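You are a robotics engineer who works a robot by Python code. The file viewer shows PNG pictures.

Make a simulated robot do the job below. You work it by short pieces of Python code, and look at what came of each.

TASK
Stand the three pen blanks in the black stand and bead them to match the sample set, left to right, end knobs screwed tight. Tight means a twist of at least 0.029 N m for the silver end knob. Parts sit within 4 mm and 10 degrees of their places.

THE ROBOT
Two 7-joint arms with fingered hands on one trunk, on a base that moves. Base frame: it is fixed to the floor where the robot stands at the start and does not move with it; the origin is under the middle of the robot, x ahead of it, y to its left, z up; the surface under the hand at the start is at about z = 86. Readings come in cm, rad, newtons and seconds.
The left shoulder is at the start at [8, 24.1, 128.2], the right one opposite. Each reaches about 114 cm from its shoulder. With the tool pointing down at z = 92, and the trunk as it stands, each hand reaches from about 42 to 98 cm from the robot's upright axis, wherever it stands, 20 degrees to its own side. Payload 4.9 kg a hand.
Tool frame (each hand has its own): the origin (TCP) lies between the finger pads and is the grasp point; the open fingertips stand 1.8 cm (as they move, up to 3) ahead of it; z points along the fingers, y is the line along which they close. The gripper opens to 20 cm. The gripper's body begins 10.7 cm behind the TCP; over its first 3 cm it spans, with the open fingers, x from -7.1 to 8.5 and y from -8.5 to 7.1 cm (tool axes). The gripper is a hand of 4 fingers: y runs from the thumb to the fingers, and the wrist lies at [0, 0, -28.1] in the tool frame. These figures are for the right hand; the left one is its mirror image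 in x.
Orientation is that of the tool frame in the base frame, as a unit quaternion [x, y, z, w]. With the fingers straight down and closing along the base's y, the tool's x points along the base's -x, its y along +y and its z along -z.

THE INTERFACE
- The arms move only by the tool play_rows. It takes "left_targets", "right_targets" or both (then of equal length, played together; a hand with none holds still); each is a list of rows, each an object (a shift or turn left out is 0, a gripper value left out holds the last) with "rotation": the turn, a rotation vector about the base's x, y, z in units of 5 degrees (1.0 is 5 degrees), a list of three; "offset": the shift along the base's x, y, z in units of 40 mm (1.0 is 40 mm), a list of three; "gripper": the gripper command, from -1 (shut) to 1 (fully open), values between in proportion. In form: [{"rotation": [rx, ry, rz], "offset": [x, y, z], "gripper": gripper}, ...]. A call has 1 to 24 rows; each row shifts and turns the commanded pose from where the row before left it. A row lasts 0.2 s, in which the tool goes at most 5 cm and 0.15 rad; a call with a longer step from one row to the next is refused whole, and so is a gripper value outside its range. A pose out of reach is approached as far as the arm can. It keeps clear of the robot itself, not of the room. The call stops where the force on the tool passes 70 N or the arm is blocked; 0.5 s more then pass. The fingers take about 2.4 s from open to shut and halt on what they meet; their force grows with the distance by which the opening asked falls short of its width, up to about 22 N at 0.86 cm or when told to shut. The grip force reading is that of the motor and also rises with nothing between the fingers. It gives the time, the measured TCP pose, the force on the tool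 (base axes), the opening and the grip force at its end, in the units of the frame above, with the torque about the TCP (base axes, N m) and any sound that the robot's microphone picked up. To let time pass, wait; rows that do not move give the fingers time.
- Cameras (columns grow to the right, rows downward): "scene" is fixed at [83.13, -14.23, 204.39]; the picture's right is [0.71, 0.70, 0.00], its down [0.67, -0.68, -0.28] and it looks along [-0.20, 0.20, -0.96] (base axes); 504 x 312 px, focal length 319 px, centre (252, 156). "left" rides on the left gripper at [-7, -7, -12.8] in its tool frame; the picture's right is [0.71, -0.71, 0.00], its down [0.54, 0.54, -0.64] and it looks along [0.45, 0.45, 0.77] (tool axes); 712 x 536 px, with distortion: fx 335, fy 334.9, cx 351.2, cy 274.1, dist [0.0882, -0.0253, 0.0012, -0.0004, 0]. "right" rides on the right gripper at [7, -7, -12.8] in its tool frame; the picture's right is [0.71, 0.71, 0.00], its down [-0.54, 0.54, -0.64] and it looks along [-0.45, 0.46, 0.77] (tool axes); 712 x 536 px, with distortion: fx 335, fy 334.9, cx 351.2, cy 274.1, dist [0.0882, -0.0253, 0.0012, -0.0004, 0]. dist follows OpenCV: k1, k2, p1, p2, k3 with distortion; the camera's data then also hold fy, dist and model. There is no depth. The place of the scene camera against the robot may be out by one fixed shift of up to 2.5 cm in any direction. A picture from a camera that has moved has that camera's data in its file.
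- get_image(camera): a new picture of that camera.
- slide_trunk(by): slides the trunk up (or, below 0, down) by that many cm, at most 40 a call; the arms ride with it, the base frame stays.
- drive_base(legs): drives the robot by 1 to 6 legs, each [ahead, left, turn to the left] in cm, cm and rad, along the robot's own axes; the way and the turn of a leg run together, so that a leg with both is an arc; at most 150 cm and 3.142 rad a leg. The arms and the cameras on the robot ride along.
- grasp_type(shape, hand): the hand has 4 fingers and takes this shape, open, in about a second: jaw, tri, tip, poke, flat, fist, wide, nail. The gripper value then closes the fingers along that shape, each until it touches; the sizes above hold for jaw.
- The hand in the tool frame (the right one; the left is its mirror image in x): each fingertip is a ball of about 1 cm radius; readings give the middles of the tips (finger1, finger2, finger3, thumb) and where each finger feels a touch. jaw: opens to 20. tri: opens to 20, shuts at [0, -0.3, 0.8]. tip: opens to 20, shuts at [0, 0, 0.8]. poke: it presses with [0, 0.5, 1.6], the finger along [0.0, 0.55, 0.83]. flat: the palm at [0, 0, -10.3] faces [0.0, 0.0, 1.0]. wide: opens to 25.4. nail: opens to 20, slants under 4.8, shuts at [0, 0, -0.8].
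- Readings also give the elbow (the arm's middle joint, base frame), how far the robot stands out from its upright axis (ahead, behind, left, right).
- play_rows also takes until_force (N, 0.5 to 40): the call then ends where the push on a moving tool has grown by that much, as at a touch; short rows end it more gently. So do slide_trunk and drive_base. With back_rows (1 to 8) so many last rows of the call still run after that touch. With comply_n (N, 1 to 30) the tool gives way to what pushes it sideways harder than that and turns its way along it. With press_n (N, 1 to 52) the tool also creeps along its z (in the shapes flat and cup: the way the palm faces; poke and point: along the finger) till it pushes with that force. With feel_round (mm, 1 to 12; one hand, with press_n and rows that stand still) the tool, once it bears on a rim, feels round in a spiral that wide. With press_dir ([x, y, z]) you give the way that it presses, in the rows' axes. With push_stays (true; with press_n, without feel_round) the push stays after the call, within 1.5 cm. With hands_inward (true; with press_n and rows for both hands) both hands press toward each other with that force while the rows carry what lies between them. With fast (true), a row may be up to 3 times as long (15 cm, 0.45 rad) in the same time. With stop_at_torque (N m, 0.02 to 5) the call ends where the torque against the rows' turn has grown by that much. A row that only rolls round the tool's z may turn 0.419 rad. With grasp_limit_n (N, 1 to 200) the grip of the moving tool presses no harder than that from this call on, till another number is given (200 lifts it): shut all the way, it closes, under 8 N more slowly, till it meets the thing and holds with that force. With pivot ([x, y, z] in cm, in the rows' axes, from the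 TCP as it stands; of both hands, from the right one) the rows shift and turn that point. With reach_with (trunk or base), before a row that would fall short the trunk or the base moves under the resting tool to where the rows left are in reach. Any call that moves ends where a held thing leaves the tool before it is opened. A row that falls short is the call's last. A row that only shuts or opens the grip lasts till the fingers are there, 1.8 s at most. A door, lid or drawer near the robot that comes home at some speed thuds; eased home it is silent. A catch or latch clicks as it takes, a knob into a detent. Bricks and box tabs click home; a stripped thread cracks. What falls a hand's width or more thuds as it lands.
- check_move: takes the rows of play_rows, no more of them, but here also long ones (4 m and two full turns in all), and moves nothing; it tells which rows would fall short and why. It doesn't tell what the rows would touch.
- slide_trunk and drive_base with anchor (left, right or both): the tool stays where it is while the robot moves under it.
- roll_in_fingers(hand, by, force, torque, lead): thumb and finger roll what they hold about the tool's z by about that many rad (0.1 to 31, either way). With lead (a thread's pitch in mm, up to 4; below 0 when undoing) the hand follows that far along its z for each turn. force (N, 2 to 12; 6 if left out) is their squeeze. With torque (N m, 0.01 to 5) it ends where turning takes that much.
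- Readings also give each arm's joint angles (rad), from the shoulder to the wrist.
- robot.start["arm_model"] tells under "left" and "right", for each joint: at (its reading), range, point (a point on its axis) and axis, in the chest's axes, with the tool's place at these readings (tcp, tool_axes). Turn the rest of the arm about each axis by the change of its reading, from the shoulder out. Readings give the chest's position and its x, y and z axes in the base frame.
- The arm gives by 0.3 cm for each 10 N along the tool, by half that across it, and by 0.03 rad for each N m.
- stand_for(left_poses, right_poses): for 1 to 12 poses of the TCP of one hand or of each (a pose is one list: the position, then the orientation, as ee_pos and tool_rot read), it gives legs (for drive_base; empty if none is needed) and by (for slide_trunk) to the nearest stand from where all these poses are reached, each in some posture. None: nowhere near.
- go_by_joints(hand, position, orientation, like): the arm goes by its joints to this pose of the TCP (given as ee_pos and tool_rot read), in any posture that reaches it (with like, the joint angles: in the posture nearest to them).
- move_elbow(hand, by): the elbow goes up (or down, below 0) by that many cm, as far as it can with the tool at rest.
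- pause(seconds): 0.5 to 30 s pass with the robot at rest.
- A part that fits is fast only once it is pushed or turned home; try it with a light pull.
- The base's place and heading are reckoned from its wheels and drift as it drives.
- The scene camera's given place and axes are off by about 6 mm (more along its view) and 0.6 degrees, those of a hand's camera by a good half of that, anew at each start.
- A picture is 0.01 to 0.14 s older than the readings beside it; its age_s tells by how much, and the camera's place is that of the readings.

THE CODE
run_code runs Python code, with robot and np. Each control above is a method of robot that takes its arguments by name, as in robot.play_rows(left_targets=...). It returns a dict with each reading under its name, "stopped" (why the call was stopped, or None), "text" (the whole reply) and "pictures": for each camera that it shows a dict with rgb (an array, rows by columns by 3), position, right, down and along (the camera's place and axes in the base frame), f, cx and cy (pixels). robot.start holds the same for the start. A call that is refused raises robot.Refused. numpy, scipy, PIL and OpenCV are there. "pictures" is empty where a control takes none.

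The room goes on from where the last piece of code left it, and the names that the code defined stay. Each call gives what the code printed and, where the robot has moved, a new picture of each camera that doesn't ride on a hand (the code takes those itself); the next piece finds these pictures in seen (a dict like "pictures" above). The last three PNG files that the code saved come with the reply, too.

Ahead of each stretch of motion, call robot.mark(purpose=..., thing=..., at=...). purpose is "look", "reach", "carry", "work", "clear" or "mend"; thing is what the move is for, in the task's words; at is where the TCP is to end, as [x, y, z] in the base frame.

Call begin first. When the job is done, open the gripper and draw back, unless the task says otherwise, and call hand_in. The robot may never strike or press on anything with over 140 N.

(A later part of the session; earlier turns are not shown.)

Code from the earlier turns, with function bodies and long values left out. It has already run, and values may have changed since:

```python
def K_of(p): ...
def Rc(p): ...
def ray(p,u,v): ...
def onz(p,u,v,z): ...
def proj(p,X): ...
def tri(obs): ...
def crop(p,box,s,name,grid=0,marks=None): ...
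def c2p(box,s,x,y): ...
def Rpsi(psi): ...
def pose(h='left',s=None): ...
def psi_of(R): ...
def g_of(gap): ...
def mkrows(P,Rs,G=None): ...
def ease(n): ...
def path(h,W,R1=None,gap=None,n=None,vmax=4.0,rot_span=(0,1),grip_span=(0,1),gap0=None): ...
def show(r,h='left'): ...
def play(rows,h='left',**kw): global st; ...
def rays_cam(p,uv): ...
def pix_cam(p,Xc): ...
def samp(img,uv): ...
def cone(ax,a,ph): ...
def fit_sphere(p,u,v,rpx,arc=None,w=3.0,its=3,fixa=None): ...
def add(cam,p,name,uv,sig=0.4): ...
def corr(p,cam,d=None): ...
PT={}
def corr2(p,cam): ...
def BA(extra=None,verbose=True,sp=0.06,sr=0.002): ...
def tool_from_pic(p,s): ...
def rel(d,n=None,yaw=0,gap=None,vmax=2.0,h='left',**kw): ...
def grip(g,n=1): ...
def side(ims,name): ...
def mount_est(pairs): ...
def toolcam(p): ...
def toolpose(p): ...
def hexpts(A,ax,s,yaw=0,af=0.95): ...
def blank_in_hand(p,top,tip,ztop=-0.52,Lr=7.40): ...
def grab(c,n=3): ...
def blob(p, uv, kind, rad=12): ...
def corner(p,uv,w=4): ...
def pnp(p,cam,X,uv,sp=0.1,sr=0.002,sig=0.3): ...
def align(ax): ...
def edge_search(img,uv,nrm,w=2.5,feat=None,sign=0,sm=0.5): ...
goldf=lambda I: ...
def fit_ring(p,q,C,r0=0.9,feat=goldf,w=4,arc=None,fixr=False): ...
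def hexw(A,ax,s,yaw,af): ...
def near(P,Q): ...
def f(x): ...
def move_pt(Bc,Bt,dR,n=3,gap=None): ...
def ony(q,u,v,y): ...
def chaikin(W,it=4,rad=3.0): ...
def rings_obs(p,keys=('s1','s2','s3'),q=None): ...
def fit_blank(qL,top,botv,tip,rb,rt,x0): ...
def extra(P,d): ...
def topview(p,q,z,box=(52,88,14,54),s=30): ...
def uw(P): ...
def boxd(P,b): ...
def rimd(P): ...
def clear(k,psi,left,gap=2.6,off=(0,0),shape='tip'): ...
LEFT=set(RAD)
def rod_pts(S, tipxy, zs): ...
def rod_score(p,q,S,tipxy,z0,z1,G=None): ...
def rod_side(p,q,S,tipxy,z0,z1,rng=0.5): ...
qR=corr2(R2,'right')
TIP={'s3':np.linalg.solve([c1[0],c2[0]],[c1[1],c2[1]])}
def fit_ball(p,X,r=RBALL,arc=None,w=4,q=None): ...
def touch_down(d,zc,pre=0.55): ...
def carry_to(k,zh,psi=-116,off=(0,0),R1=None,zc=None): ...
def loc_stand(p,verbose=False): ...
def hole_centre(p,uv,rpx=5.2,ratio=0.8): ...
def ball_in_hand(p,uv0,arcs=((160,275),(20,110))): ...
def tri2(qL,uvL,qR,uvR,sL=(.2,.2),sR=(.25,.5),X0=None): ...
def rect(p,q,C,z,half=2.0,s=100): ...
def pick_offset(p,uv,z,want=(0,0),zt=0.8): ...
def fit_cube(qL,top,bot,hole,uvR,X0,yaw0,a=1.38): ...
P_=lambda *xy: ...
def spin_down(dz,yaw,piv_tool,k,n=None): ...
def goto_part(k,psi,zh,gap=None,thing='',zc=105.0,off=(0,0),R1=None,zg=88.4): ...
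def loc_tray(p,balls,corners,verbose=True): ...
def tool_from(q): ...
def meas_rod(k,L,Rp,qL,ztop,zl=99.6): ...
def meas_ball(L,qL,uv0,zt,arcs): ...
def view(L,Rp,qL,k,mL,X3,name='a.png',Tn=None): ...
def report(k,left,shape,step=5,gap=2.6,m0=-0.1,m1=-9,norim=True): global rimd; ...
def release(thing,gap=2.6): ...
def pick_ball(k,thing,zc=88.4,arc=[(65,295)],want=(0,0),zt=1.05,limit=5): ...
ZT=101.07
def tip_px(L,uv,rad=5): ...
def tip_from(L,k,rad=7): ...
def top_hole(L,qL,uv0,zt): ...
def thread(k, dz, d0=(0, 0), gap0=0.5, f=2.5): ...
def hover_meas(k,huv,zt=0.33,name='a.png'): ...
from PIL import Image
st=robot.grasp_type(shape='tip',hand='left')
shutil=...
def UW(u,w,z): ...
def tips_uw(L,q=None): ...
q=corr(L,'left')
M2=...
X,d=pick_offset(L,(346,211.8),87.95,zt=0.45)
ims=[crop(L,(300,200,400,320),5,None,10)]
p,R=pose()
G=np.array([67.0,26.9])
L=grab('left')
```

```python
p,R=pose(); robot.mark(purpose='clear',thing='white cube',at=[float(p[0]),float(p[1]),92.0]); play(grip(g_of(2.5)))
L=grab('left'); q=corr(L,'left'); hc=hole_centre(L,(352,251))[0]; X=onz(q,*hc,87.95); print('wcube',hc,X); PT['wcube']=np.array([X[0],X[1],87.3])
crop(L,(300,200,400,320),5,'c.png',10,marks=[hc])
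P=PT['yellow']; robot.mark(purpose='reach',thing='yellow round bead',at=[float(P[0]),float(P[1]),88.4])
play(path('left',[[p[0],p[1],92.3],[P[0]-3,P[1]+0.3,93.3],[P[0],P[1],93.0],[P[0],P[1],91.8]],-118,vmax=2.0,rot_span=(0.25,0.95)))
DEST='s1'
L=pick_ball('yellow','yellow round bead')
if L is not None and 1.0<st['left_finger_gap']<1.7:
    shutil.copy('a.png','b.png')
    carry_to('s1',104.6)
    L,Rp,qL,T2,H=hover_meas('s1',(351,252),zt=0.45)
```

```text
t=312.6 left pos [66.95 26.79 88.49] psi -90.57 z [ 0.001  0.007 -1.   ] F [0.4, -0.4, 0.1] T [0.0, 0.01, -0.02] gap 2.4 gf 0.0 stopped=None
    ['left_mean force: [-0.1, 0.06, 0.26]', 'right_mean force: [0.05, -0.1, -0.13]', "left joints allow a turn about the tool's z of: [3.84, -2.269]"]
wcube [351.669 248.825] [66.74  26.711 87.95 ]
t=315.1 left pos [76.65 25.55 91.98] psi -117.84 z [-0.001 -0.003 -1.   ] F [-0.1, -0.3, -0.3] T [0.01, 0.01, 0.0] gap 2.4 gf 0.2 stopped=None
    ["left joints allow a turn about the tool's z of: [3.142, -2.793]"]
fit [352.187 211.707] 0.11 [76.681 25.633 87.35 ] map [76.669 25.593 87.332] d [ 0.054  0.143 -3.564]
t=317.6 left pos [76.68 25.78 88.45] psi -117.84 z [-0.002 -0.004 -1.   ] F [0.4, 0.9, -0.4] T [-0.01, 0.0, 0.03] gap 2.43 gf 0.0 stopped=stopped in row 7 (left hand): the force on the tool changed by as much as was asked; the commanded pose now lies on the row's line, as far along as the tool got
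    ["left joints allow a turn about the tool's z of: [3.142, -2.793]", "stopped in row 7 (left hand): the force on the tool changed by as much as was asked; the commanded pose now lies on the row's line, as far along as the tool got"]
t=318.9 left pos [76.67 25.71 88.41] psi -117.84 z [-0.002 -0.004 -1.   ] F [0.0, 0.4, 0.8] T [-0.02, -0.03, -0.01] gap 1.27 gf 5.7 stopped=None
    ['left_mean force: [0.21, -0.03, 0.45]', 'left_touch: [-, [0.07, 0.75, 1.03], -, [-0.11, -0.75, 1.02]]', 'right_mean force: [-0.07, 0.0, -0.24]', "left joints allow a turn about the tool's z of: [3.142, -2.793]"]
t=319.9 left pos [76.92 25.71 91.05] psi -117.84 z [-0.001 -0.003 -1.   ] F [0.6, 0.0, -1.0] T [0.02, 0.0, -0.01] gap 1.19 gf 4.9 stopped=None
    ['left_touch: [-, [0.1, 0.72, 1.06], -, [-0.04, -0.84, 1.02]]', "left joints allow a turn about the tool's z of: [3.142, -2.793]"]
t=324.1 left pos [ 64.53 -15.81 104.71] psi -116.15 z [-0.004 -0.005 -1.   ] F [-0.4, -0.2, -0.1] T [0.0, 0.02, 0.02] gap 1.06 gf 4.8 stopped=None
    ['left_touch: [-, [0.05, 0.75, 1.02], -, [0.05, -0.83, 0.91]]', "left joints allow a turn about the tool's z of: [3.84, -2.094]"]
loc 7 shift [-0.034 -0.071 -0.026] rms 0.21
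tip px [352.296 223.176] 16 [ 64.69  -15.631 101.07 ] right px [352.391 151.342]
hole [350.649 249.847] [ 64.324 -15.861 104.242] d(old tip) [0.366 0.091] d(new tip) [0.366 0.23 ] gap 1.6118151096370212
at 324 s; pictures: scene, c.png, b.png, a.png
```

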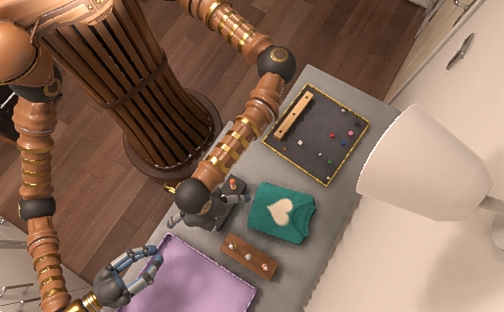

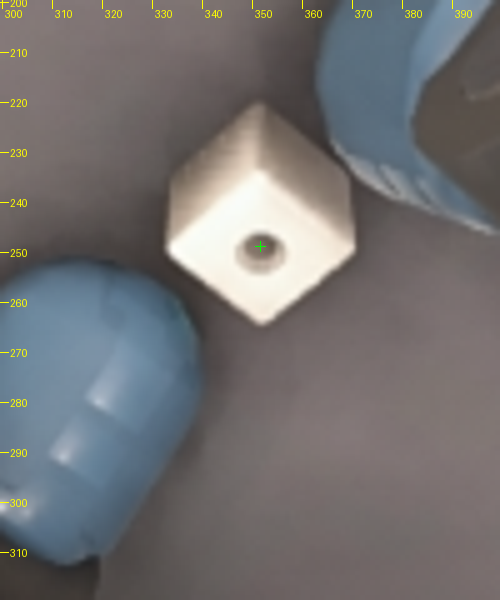

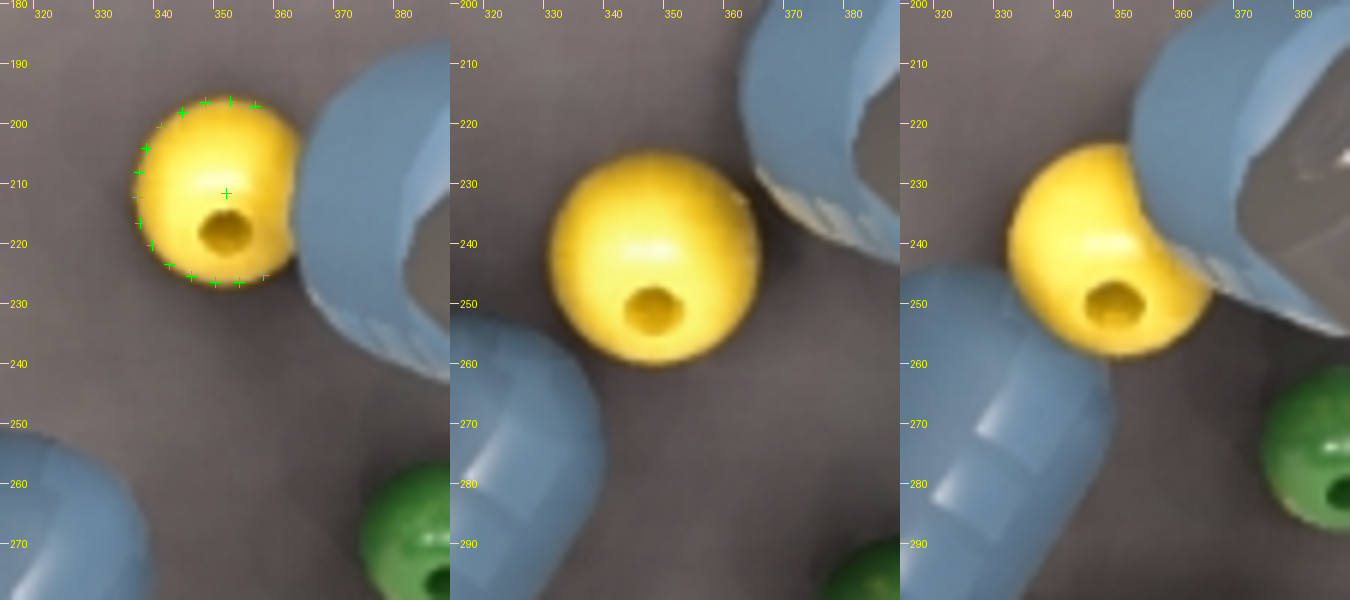

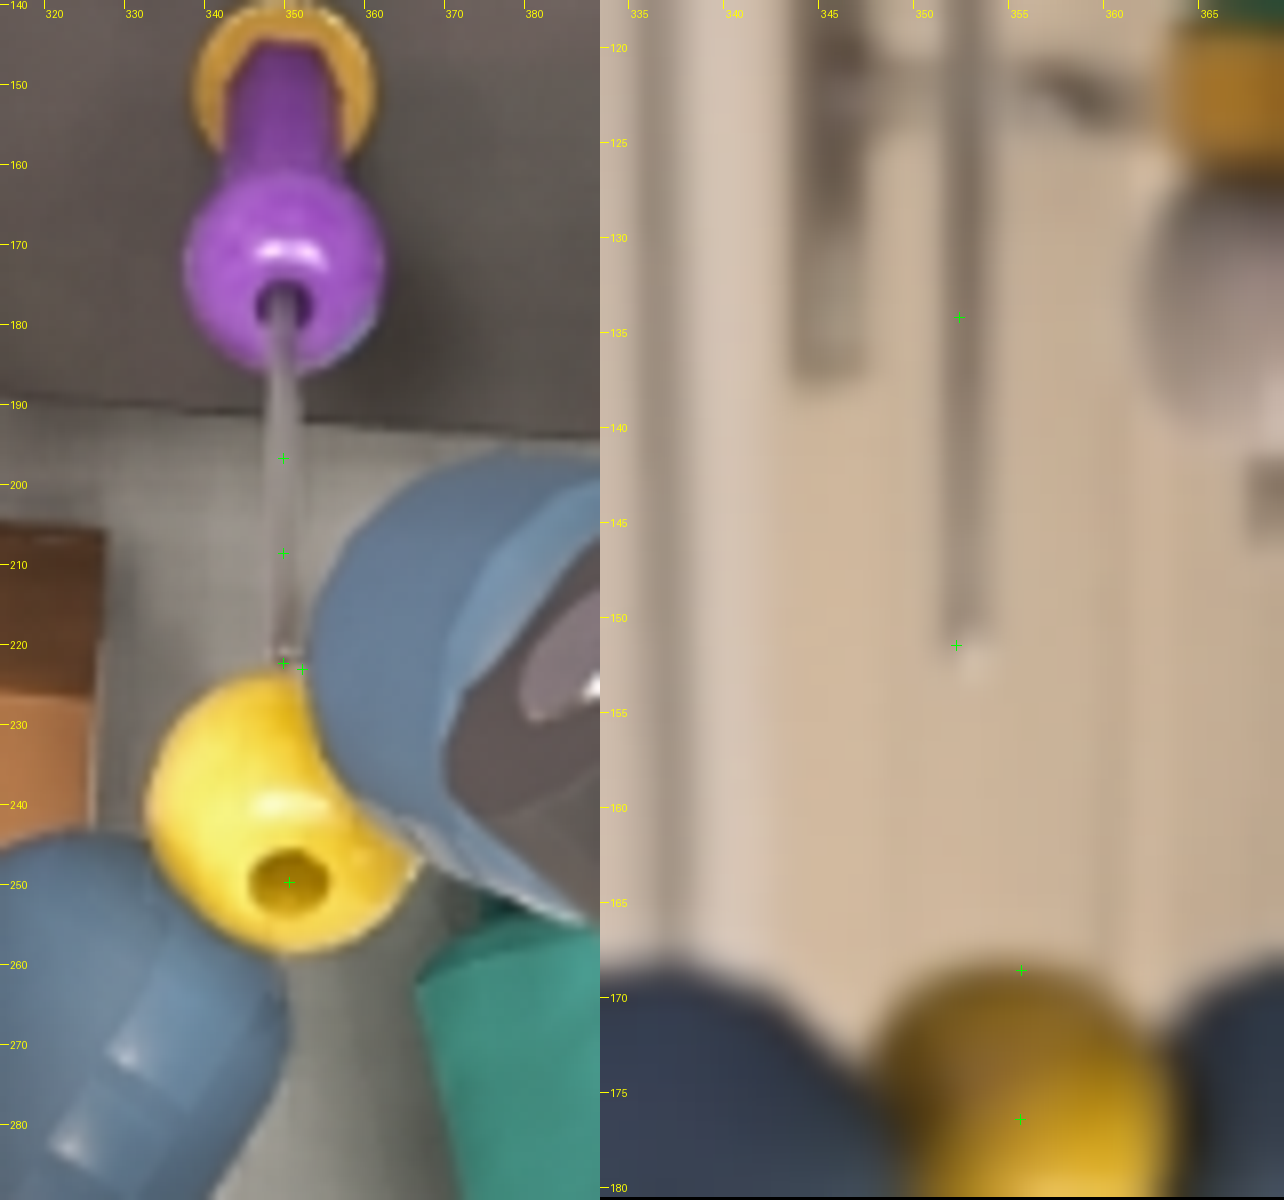

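```python
robot.mark(purpose='carry',thing='yellow round bead',at=[64.8,-15.7,97.6])
TIP['s1']=np.array([64.65,-15.77])
thread('s1',7.05,(0.27,0.07),gap0=1.55)
L=grab('left',3); Rp=grab('right',4)
side([crop(L,(315,190,390,350),6,None,10),crop(Rp,(325,60,380,160),10,None,5)],'a.png')
```

```text
t=327.8 left pos [ 64.84 -15.71  97.49] psi -116.15 z [-0.004 -0.005 -1.   ] F [-0.8, 0.7, -0.1] T [0.01, -0.02, 0.0] gap 1.07 gf 5.3 stopped=None
    ['left_touch: [-, [0.16, 0.69, 0.91], -, [0.06, -0.82, 1.05]]', "left joints allow a turn about the tool's z of: [3.84, -2.094]"]
at 328 s; pictures: scene, a.png
```

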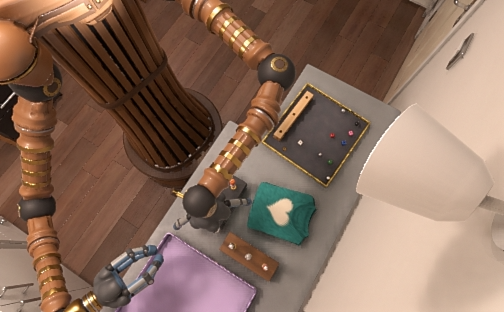

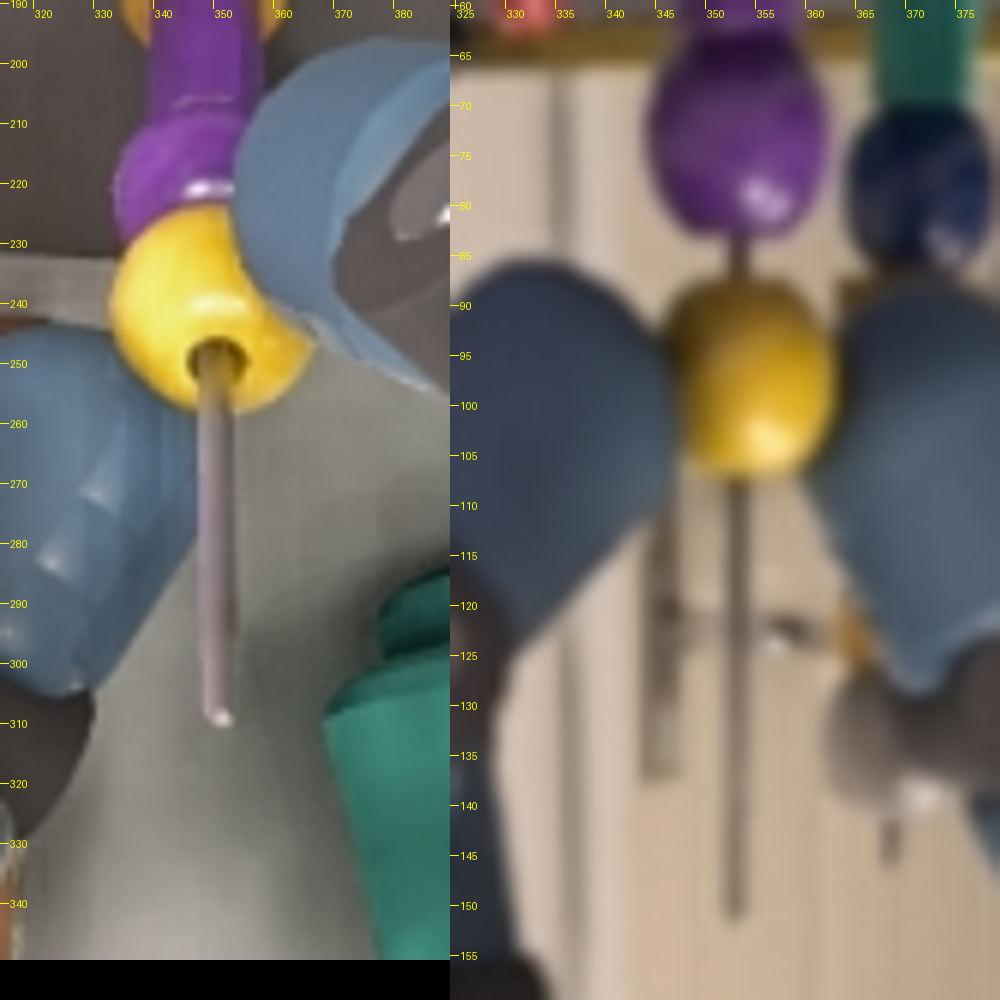

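```python
release('yellow round bead',2.6)
L=grab('left',3); Rp=grab('right',4)
T,uv=tip_from(L,'s1',7); TIP['s1']=T
side([crop(L,(315,190,390,350),6,None,10,marks=[uv]),crop(Rp,(325,60,380,160),10,None,5,marks=proj(qR,np.r_[T,ZT]))],'b.png')
p,R=pose()
robot.mark(purpose='reach',thing='gold spacer',at=[64.2,20.85,86.7])
play(path('left',[[p[0],p[1],104.0],[p[0],p[1]+3,106.2],[p[0],p[1]+8,106.3]],-108,vmax=3.5,rot_span=(0.6,1)))
st=robot.grasp_type(shape='nail',hand='left'); show(st)
goto_part('gold1',-82.5,90.4,gap=2.4,thing='gold spacer',zg=86.7,zc=105)
L=grab('left',3); L80=L
Image.fromarray(L['rgb']).resize((1424,1072)).save('c.png')
q=corr(L,'left')
crop(L,(270,130,470,330),5,'a.png',10,marks=proj(q,np.array(M2)))
```

```text
t=329.3 left pos [ 64.86 -15.74  97.53] psi -116.15 z [-0.004 -0.005 -1.   ] F [-0.2, -0.3, -0.6] T [0.0, 0.02, -0.01] gap 2.37 gf 0.1 stopped=None
    ['left_mean force: [-0.04, -0.08, 0.03]', 'right_mean force: [0.0, -0.06, -0.01]', "left joints allow a turn about the tool's z of: [3.84, -2.094]"]
tip px [349.646 306.32 ] 46 [ 64.594 -15.751 101.07 ] right px [353.239 151.479]
t=330.9 left pos [ 64.85  -7.72 106.47] psi -107.98 z [-0.003  0.    -1.   ] F [-0.4, 0.5, -0.3] T [-0.05, 0.02, -0.01] gap 2.37 gf 0.1 stopped=None
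    ["left joints allow a turn about the tool's z of: [4.014, -1.92]"]
t=331.8 left pos [ 64.84  -7.77 106.44] psi -107.98 z [-0.004  0.002 -1.   ] F [0.0, 0.0, -0.5] T [-0.03, 0.02, 0.01] gap 18.91 gf 0.1 stopped=None
14
t=335.1 left pos [63.93 20.98 90.38] psi -82.54 z [ 0.002  0.006 -1.   ] F [0.3, -0.4, -0.4] T [-0.03, 0.01, -0.02] gap 2.59 gf 0.1 stopped=None
    ["left joints allow a turn about the tool's z of: [4.189, -1.92]"]
at 335 s; pictures: scene, b.png, c.png, a.png
```

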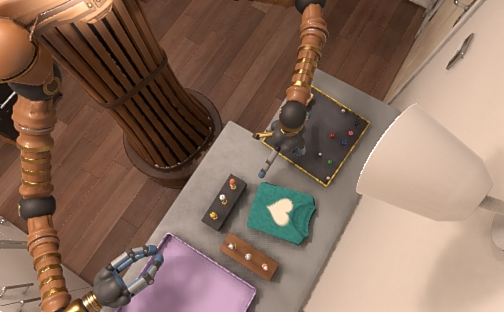

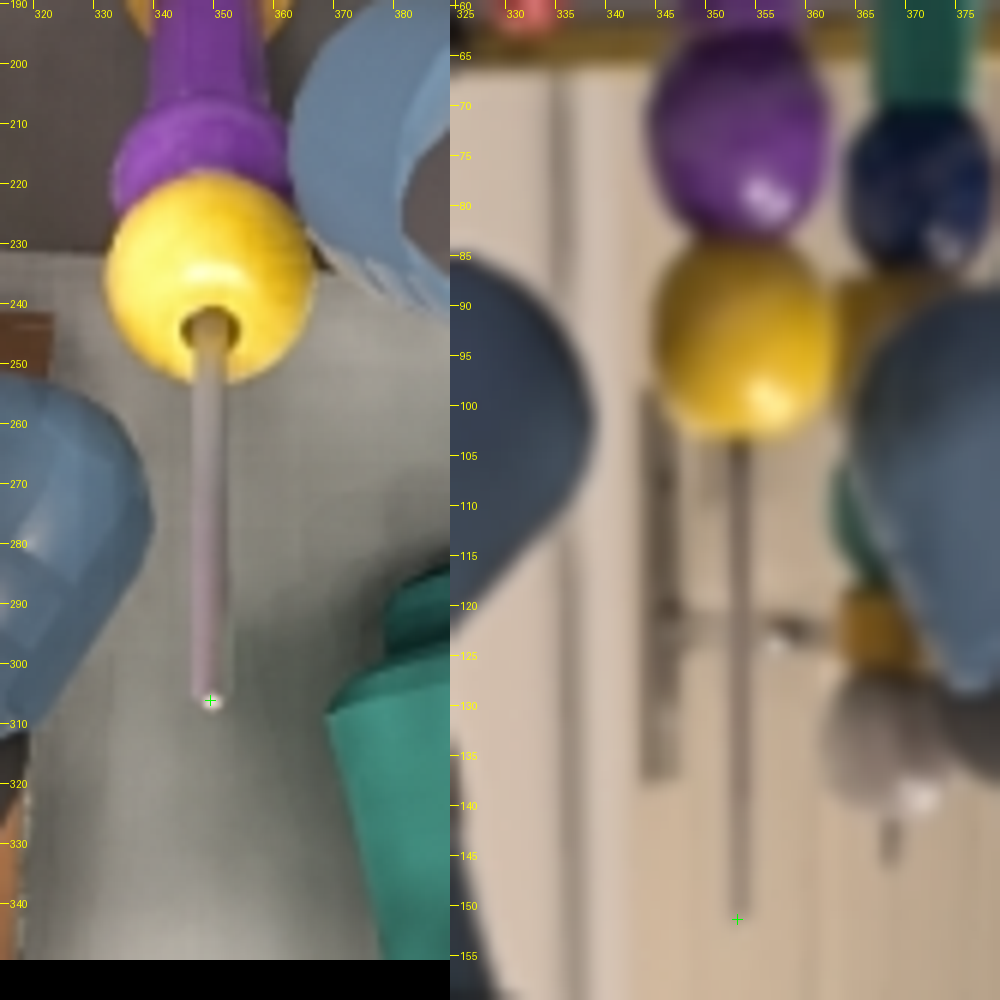

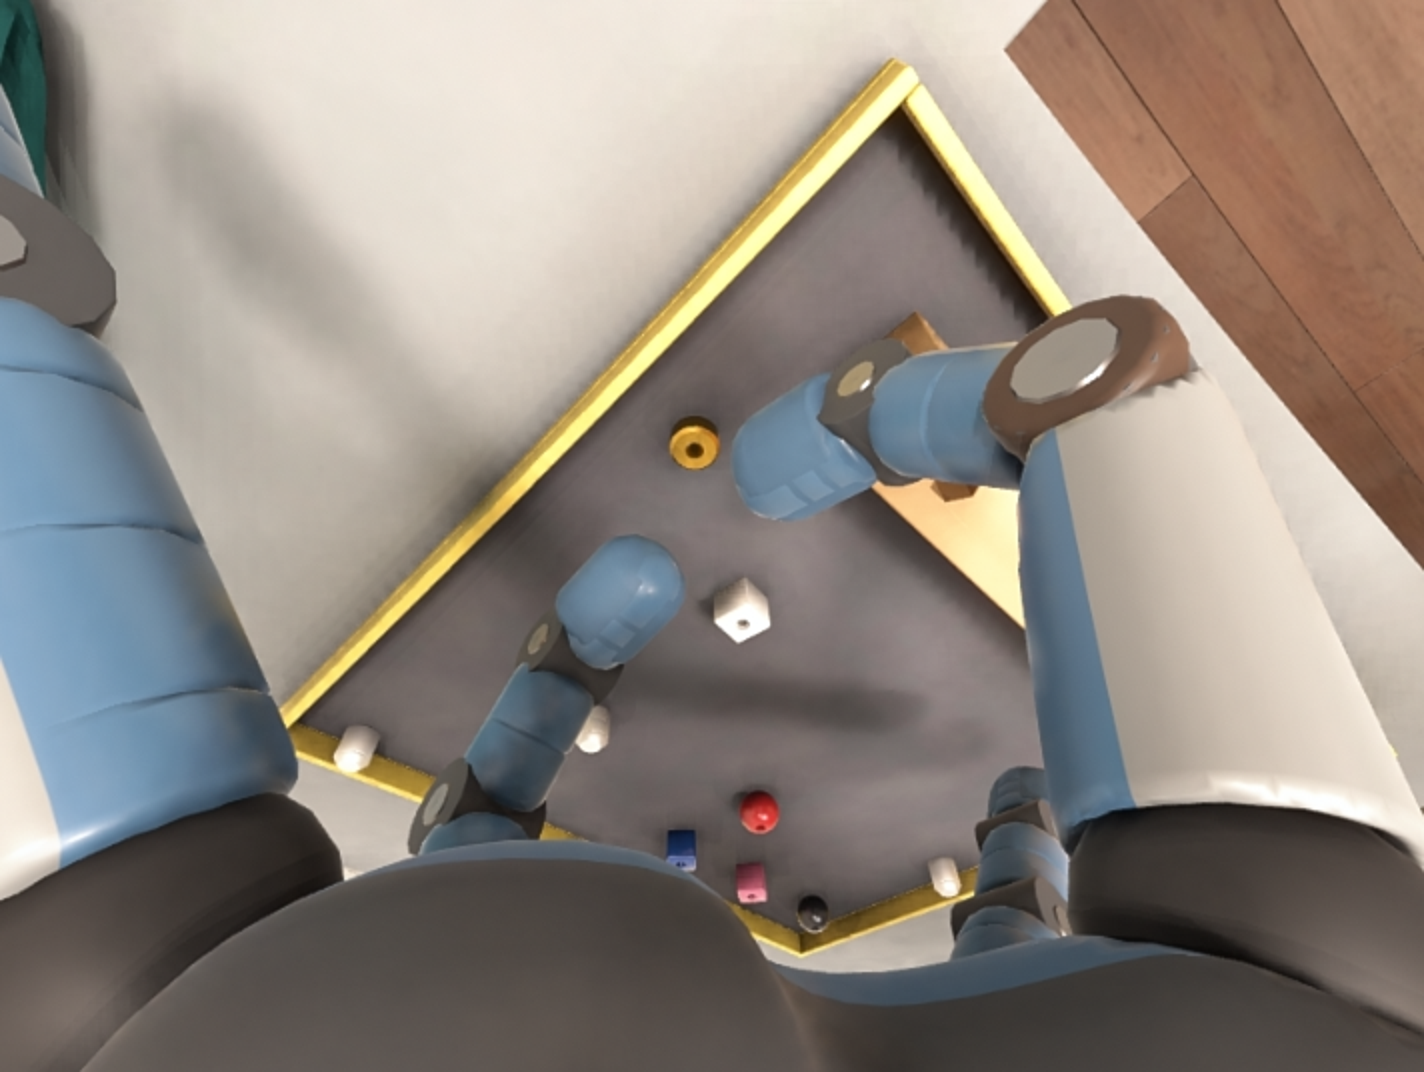

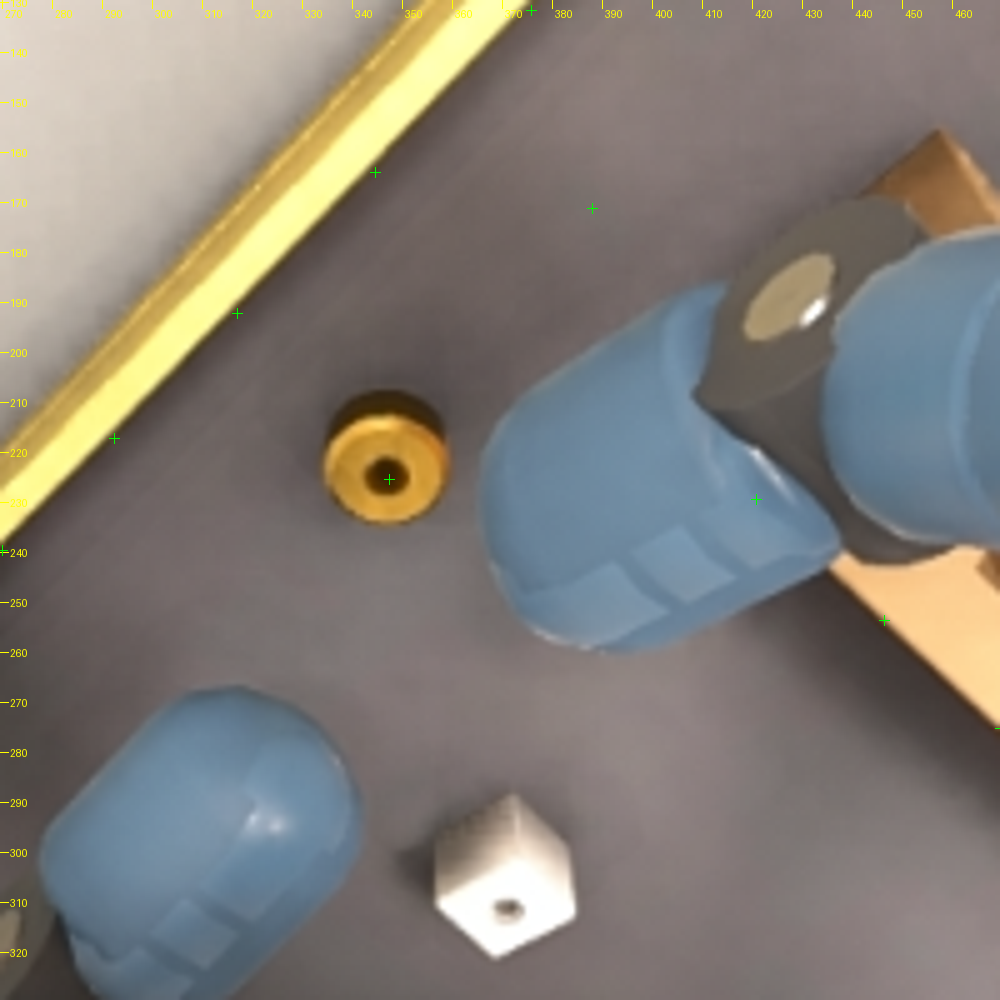

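```python
for uv in ((14,0),(22,50),(22,95)): print([onz(q,*uv,z)[:2] for z in (86.5,88.5)])
X,d=pick_offset(L,(346.8,224.6),87.33,zt=-0.6); print(X,d, X+Rpsi(-82.5).apply([14.5,0,0]), X+Rpsi(-82.5).apply([-14.5,0,0]))
touch_down(d,86.7); L=grab('left'); ims=[crop(L,(315,220,390,320),6,None,10)]
if st['left_ee_pos'][2]<86.95:
    play(grip(-1),grasp_limit_n=5,press_n=3)
    robot.mark(purpose='carry',thing='gold spacer',at=[*map(float,TIP[DEST]),97.7])
    play([{'offset':[0,0,0.8/4]}]*5); L=grab('left'); ims.append(crop(L,(315,220,390,320),6,None,10)); LEFT.discard('gold1')
side(ims,'a.png')
```

```text
[array([68.361,  6.358]), array([67.122,  7.175])]
[array([69.827,  7.175]), array([68.411,  7.893])]
[array([71.603,  7.846]), array([69.972,  8.483])]
[64.208 20.794 87.33 ] [ 0.113 -0.134 -3.544] [62.315 35.17  87.33 ] [66.1    6.418 87.33 ]
t=338.0 left pos [64.2  20.92 86.66] psi -82.54 z [ 0.002  0.006 -1.   ] F [0.1, -0.6, 0.5] T [0.01, 0.0, 0.0] gap 2.41 gf 0.1 stopped=stopped in row 9 (left hand): the force on the tool changed by as much as was asked; the commanded pose now lies on the row's line, as far along as the tool got
    ['left_touch: [-, -, -, [-0.04, -2.26, 0.1]]', "left joints allow a turn about the tool's z of: [4.189, -2.094]", "stopped in row 9 (left hand): the force on the tool changed by as much as was asked; the commanded pose now lies on the row's line, as far along as the tool got"]
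t=339.3 left pos [64.23 20.9  86.54] psi -82.55 z [ 0.004  0.007 -1.   ] F [1.7, 0.3, 1.0] T [0.21, 0.01, -0.03] gap 1.09 gf 4.7 stopped=None
    ['left_touch: [-, [-0.11, 0.63, -0.61], [13.74, 0.02, 0.17], [0.09, -0.59, -0.59]]', "left joints allow a turn about the tool's z of: [4.189, -2.094]"]
t=340.7 left pos [64.26 20.98 90.62] psi -82.62 z [ 0.004  0.005 -1.   ] F [-0.6, 1.1, 0.4] T [0.0, -0.02, 0.0] gap 0.92 gf 5.1 stopped=None
    ['left_touch: [-, [0.04, 0.67, -0.07], -, [0.07, -0.59, -0.05]]', "left joints allow a turn about the tool's z of: [4.189, -1.92]"]
at 341 s; pictures: scene, a.png
```

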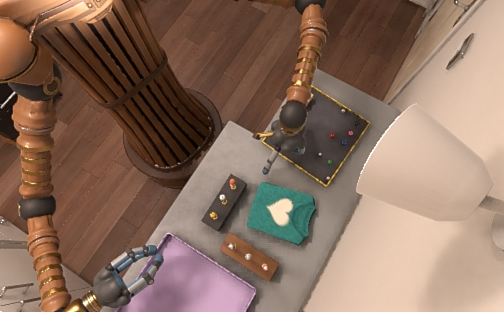

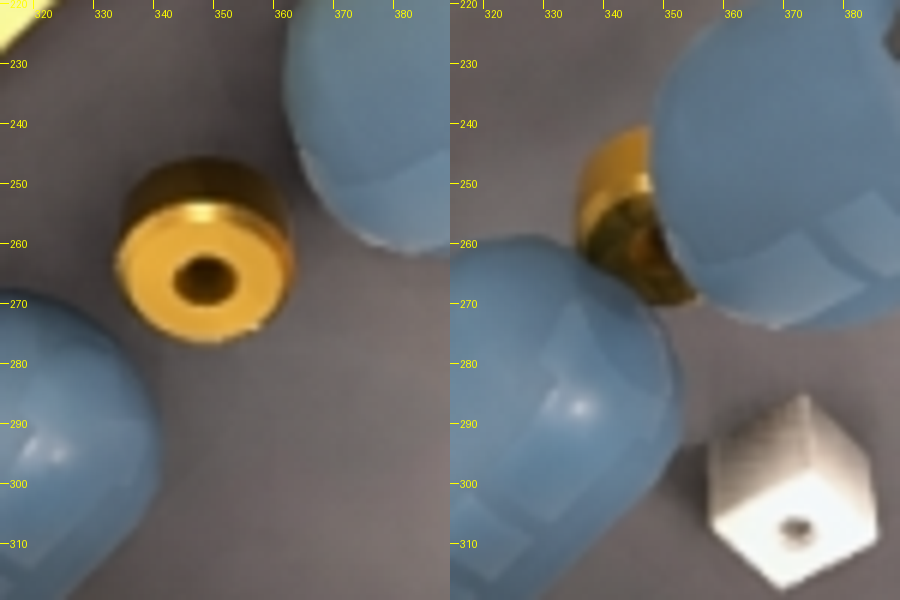

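```python
def view(L,Rp,qL,k,mL,X3,name='a.png',Tn=None):
    Tn=TIP[k] if Tn is None else Tn
    u,v=proj(qR,np.r_[Tn,ZT]).astype(int); rp=rod_pts(PT[k],Tn,[98,99.5,ZT])
    side([crop(L,(315,140,390,290),8,None,10,marks=np.r_[mL,proj(qL,rp)]),crop(Rp,(u-18,v-22,u+18,v+41),19,None,5,marks=proj(qR,np.r_[X3,rp]))],name)
carry_to('s1',103.3)
L=grab('left',4); Rp=grab('right',8); qL=loc_stand(L,True)
hc=np.array([349.8,259.8]); tc=toolcam(L); H=qL['position']+ray(qL,*hc)*np.linalg.norm(onz(tc,*hc,-0.25)-tc['position'])
print(H,TIP['s1']-H[:2])
view(L,Rp,qL,'s1',[hc],[H,H-[0,0,.75]])
```

```text
t=344.5 left pos [ 64.52 -15.99 103.34] psi -115.83 z [ 0.  0. -1.] F [-1.0, -0.3, 0.0] T [0.04, -0.03, -0.01] gap 0.75 gf 4.5 stopped=None
    ['left_touch: [-, [-0.01, 0.63, 0.06], -, [-0.01, -0.57, 0.05]]', "left joints allow a turn about the tool's z of: [3.84, -2.094]"]
loc 7 shift [-0.006  0.003 -0.006] rms 0.54
[ 64.408 -16.08  103.495] [0.186 0.329]
at 345 s; pictures: scene, a.png
```

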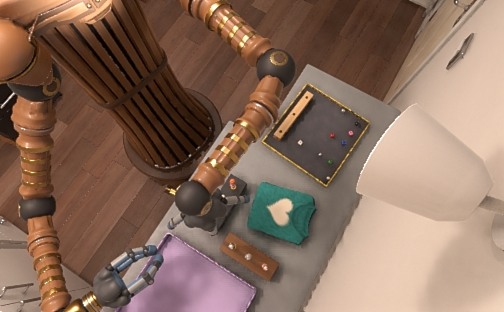

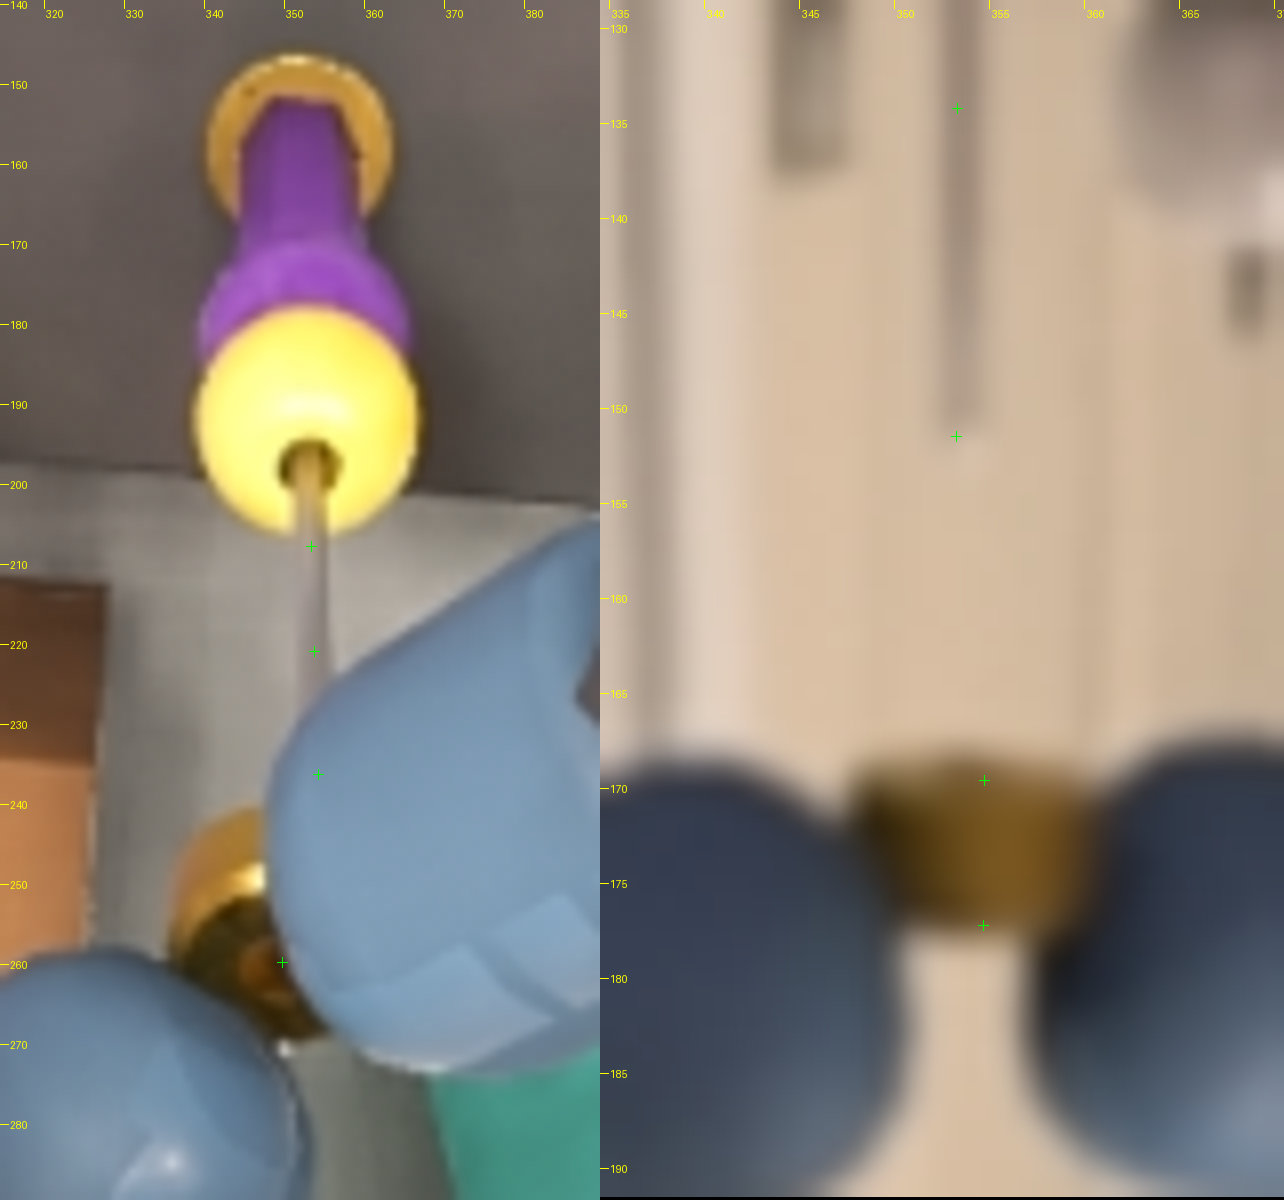

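```python
robot.mark(purpose='carry',thing='gold spacer',at=[64.65,-15.7,97.9])
thread('s1',5.45,(0.14,0.31),gap0=1.6)
L=grab('left',3); Rp=grab('right',4)
side([crop(L,(315,190,390,350),6,None,10),crop(Rp,(325,60,380,160),10,None,5)],'a.png')
```

```text
t=347.7 left pos [ 64.71 -15.6   97.77] psi -115.83 z [ 0.  0. -1.] F [0.6, -0.4, 0.1] T [-0.04, 0.0, 0.01] gap 0.62 gf 5.1 stopped=None
    ['left_touch: [-, [-0.01, 0.69, 0.07], -, [0.02, -0.6, -0.04]]', "left joints allow a turn about the tool's z of: [3.84, -2.094]"]
at 348 s; pictures: scene, a.png
```

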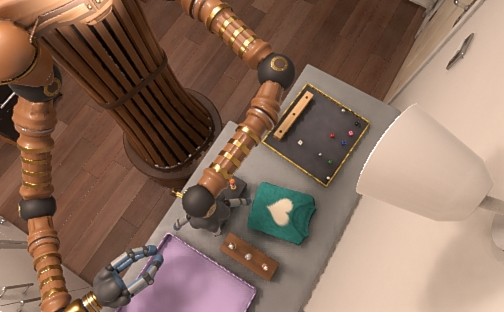

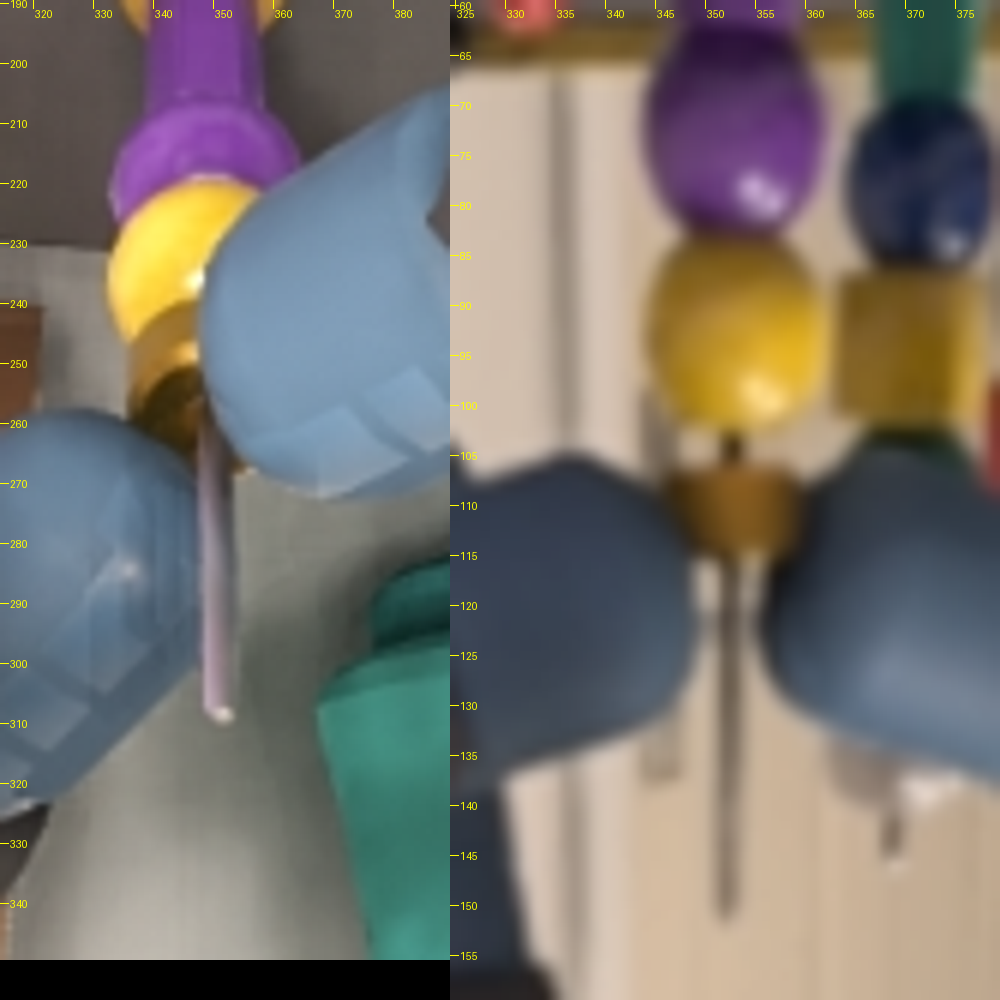

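```python
release('gold spacer',2.6)
L=grab('left',3); Rp=grab('right',4)
T,uv=tip_from(L,'s1',7); TIP['s1']=T
side([crop(L,(315,190,390,350),6,None,10,marks=[uv]),crop(Rp,(325,60,380,160),10,None,5,marks=proj(qR,np.r_[T,ZT]))],'c.png')
p,R=pose()
robot.mark(purpose='reach',thing='green round bead',at=[80.1,29.2,88.4])
play(path('left',[[p[0],p[1],104.0],[p[0]+0.8,p[1]+3,106.2],[p[0]+2.5,p[1]+8,106.3]],-118,vmax=3.5,rot_span=(0.6,1)))
st=robot.grasp_type(shape='tip',hand='left'); show(st)
goto_part('green',-120,91.9,gap=2.5,thing='green round bead',zc=105)
DEST='s1'
L=pick_ball('green','green round bead')
if L is not None and 0.95<st['left_finger_gap']<1.7:
    shutil.copy('a.png','b.png')
    carry_to('s1',104.6)
    L,Rp,qL,T2,H=hover_meas('s1',(351,252),zt=0.45)
```

```text
t=349.2 left pos [ 64.7  -15.6   97.74] psi -115.83 z [ 0.  0. -1.] F [-0.2, 0.7, -0.2] T [0.01, -0.01, -0.02] gap 2.57 gf 0.1 stopped=None
    ['left_mean force: [-0.04, 0.02, -0.18]', 'right_mean force: [-0.01, -0.08, -0.02]', "left joints allow a turn about the tool's z of: [3.84, -2.094]"]
tip px [352.744 308.256] 43 [ 64.664 -15.558 101.07 ] right px [352.699 151.269]
t=351.0 left pos [ 67.21  -7.58 106.41] psi -118.15 z [-0.003  0.001 -1.   ] F [-0.4, -0.5, -0.9] T [0.01, -0.01, 0.0] gap 2.57 gf 0.0 stopped=None
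    ["left joints allow a turn about the tool's z of: [3.665, -2.269]"]
t=351.9 left pos [ 67.21  -7.56 106.41] psi -118.15 z [-0.002  0.003 -1.   ] F [-0.7, 0.0, -0.3] T [0.0, 0.02, -0.02] gap 19.04 gf 0.0 stopped=None
17
t=355.8 left pos [80.08 29.21 91.99] psi -119.59 z [ 0.001 -0.002 -1.   ] F [0.2, 0.7, -0.5] T [0.02, 0.0, -0.01] gap 2.47 gf 0.1 stopped=None
    ["left joints allow a turn about the tool's z of: [2.967, -2.967]"]
fit [350.192 211.103] 0.26 [80.147 29.329 87.35 ] map [80.113 29.207 87.332] d [ 0.05   0.025 -3.565]
t=358.4 left pos [80.24 29.54 88.53] psi -119.59 z [ 0.001 -0.002 -1.   ] F [0.1, 0.1, -0.2] T [-0.03, 0.03, -0.02] gap 2.47 gf 0.0 stopped=stopped in row 7 (left hand): the force on the tool changed by as much as was asked; the commanded pose now lies on the row's line, as far along as the tool got
    ["left joints allow a turn about the tool's z of: [2.967, -2.967]", "stopped in row 7 (left hand): the force on the tool changed by as much as was asked; the commanded pose now lies on the row's line, as far along as the tool got"]
t=359.6 left pos [80.2  29.54 88.54] psi -120.15 z [ 0.001 -0.002 -1.   ] F [0.8, -0.4, 0.6] T [-0.03, -0.01, -0.01] gap 1.12 gf 4.6 stopped=None
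    ['left_mean force: [-0.06, -0.01, 0.87]', 'left_touch: [-, [0.05, 0.86, 0.97], -, [-0.04, -0.82, 1.07]]', 'right_mean force: [-0.18, -0.15, -0.05]', "left joints allow a turn about the tool's z of: [2.967, -2.967]"]
t=360.6 left pos [80.13 29.36 91.08] psi -120.15 z [ 0.001 -0.002 -1.   ] F [0.0, -0.2, -0.3] T [0.03, 0.0, -0.02] gap 1.11 gf 5.0 stopped=None
    ['left_touch: [-, [0.05, 0.88, 1.09], -, [0.04, -0.79, 0.99]]', "left joints allow a turn about the tool's z of: [2.967, -2.967]"]
t=365.4 left pos [ 64.69 -15.56 104.7 ] psi -115.73 z [ 0.002 -0.003 -1.   ] F [0.3, 0.8, 0.7] T [-0.02, 0.04, 0.01] gap 1.11 gf 5.1 stopped=None
    ['left_touch: [-, [-0.04, 0.77, 1.1], -, [-0.15, -0.83, 1.05]]', "left joints allow a turn about the tool's z of: [3.84, -2.094]"]
loc 7 shift [-0.021  0.028 -0.069] rms 0.78
tip px [351.68  219.545] 22 [ 64.636 -15.604 101.07 ] right px [352.944 151.32 ]
hole [350.874 250.832] [ 64.542 -15.678 104.202] d(old tip) [0.122 0.12 ] d(new tip) [0.093 0.074] gap 1.5718502748710392
at 365 s; pictures: scene, c.png, b.png, a.png
```

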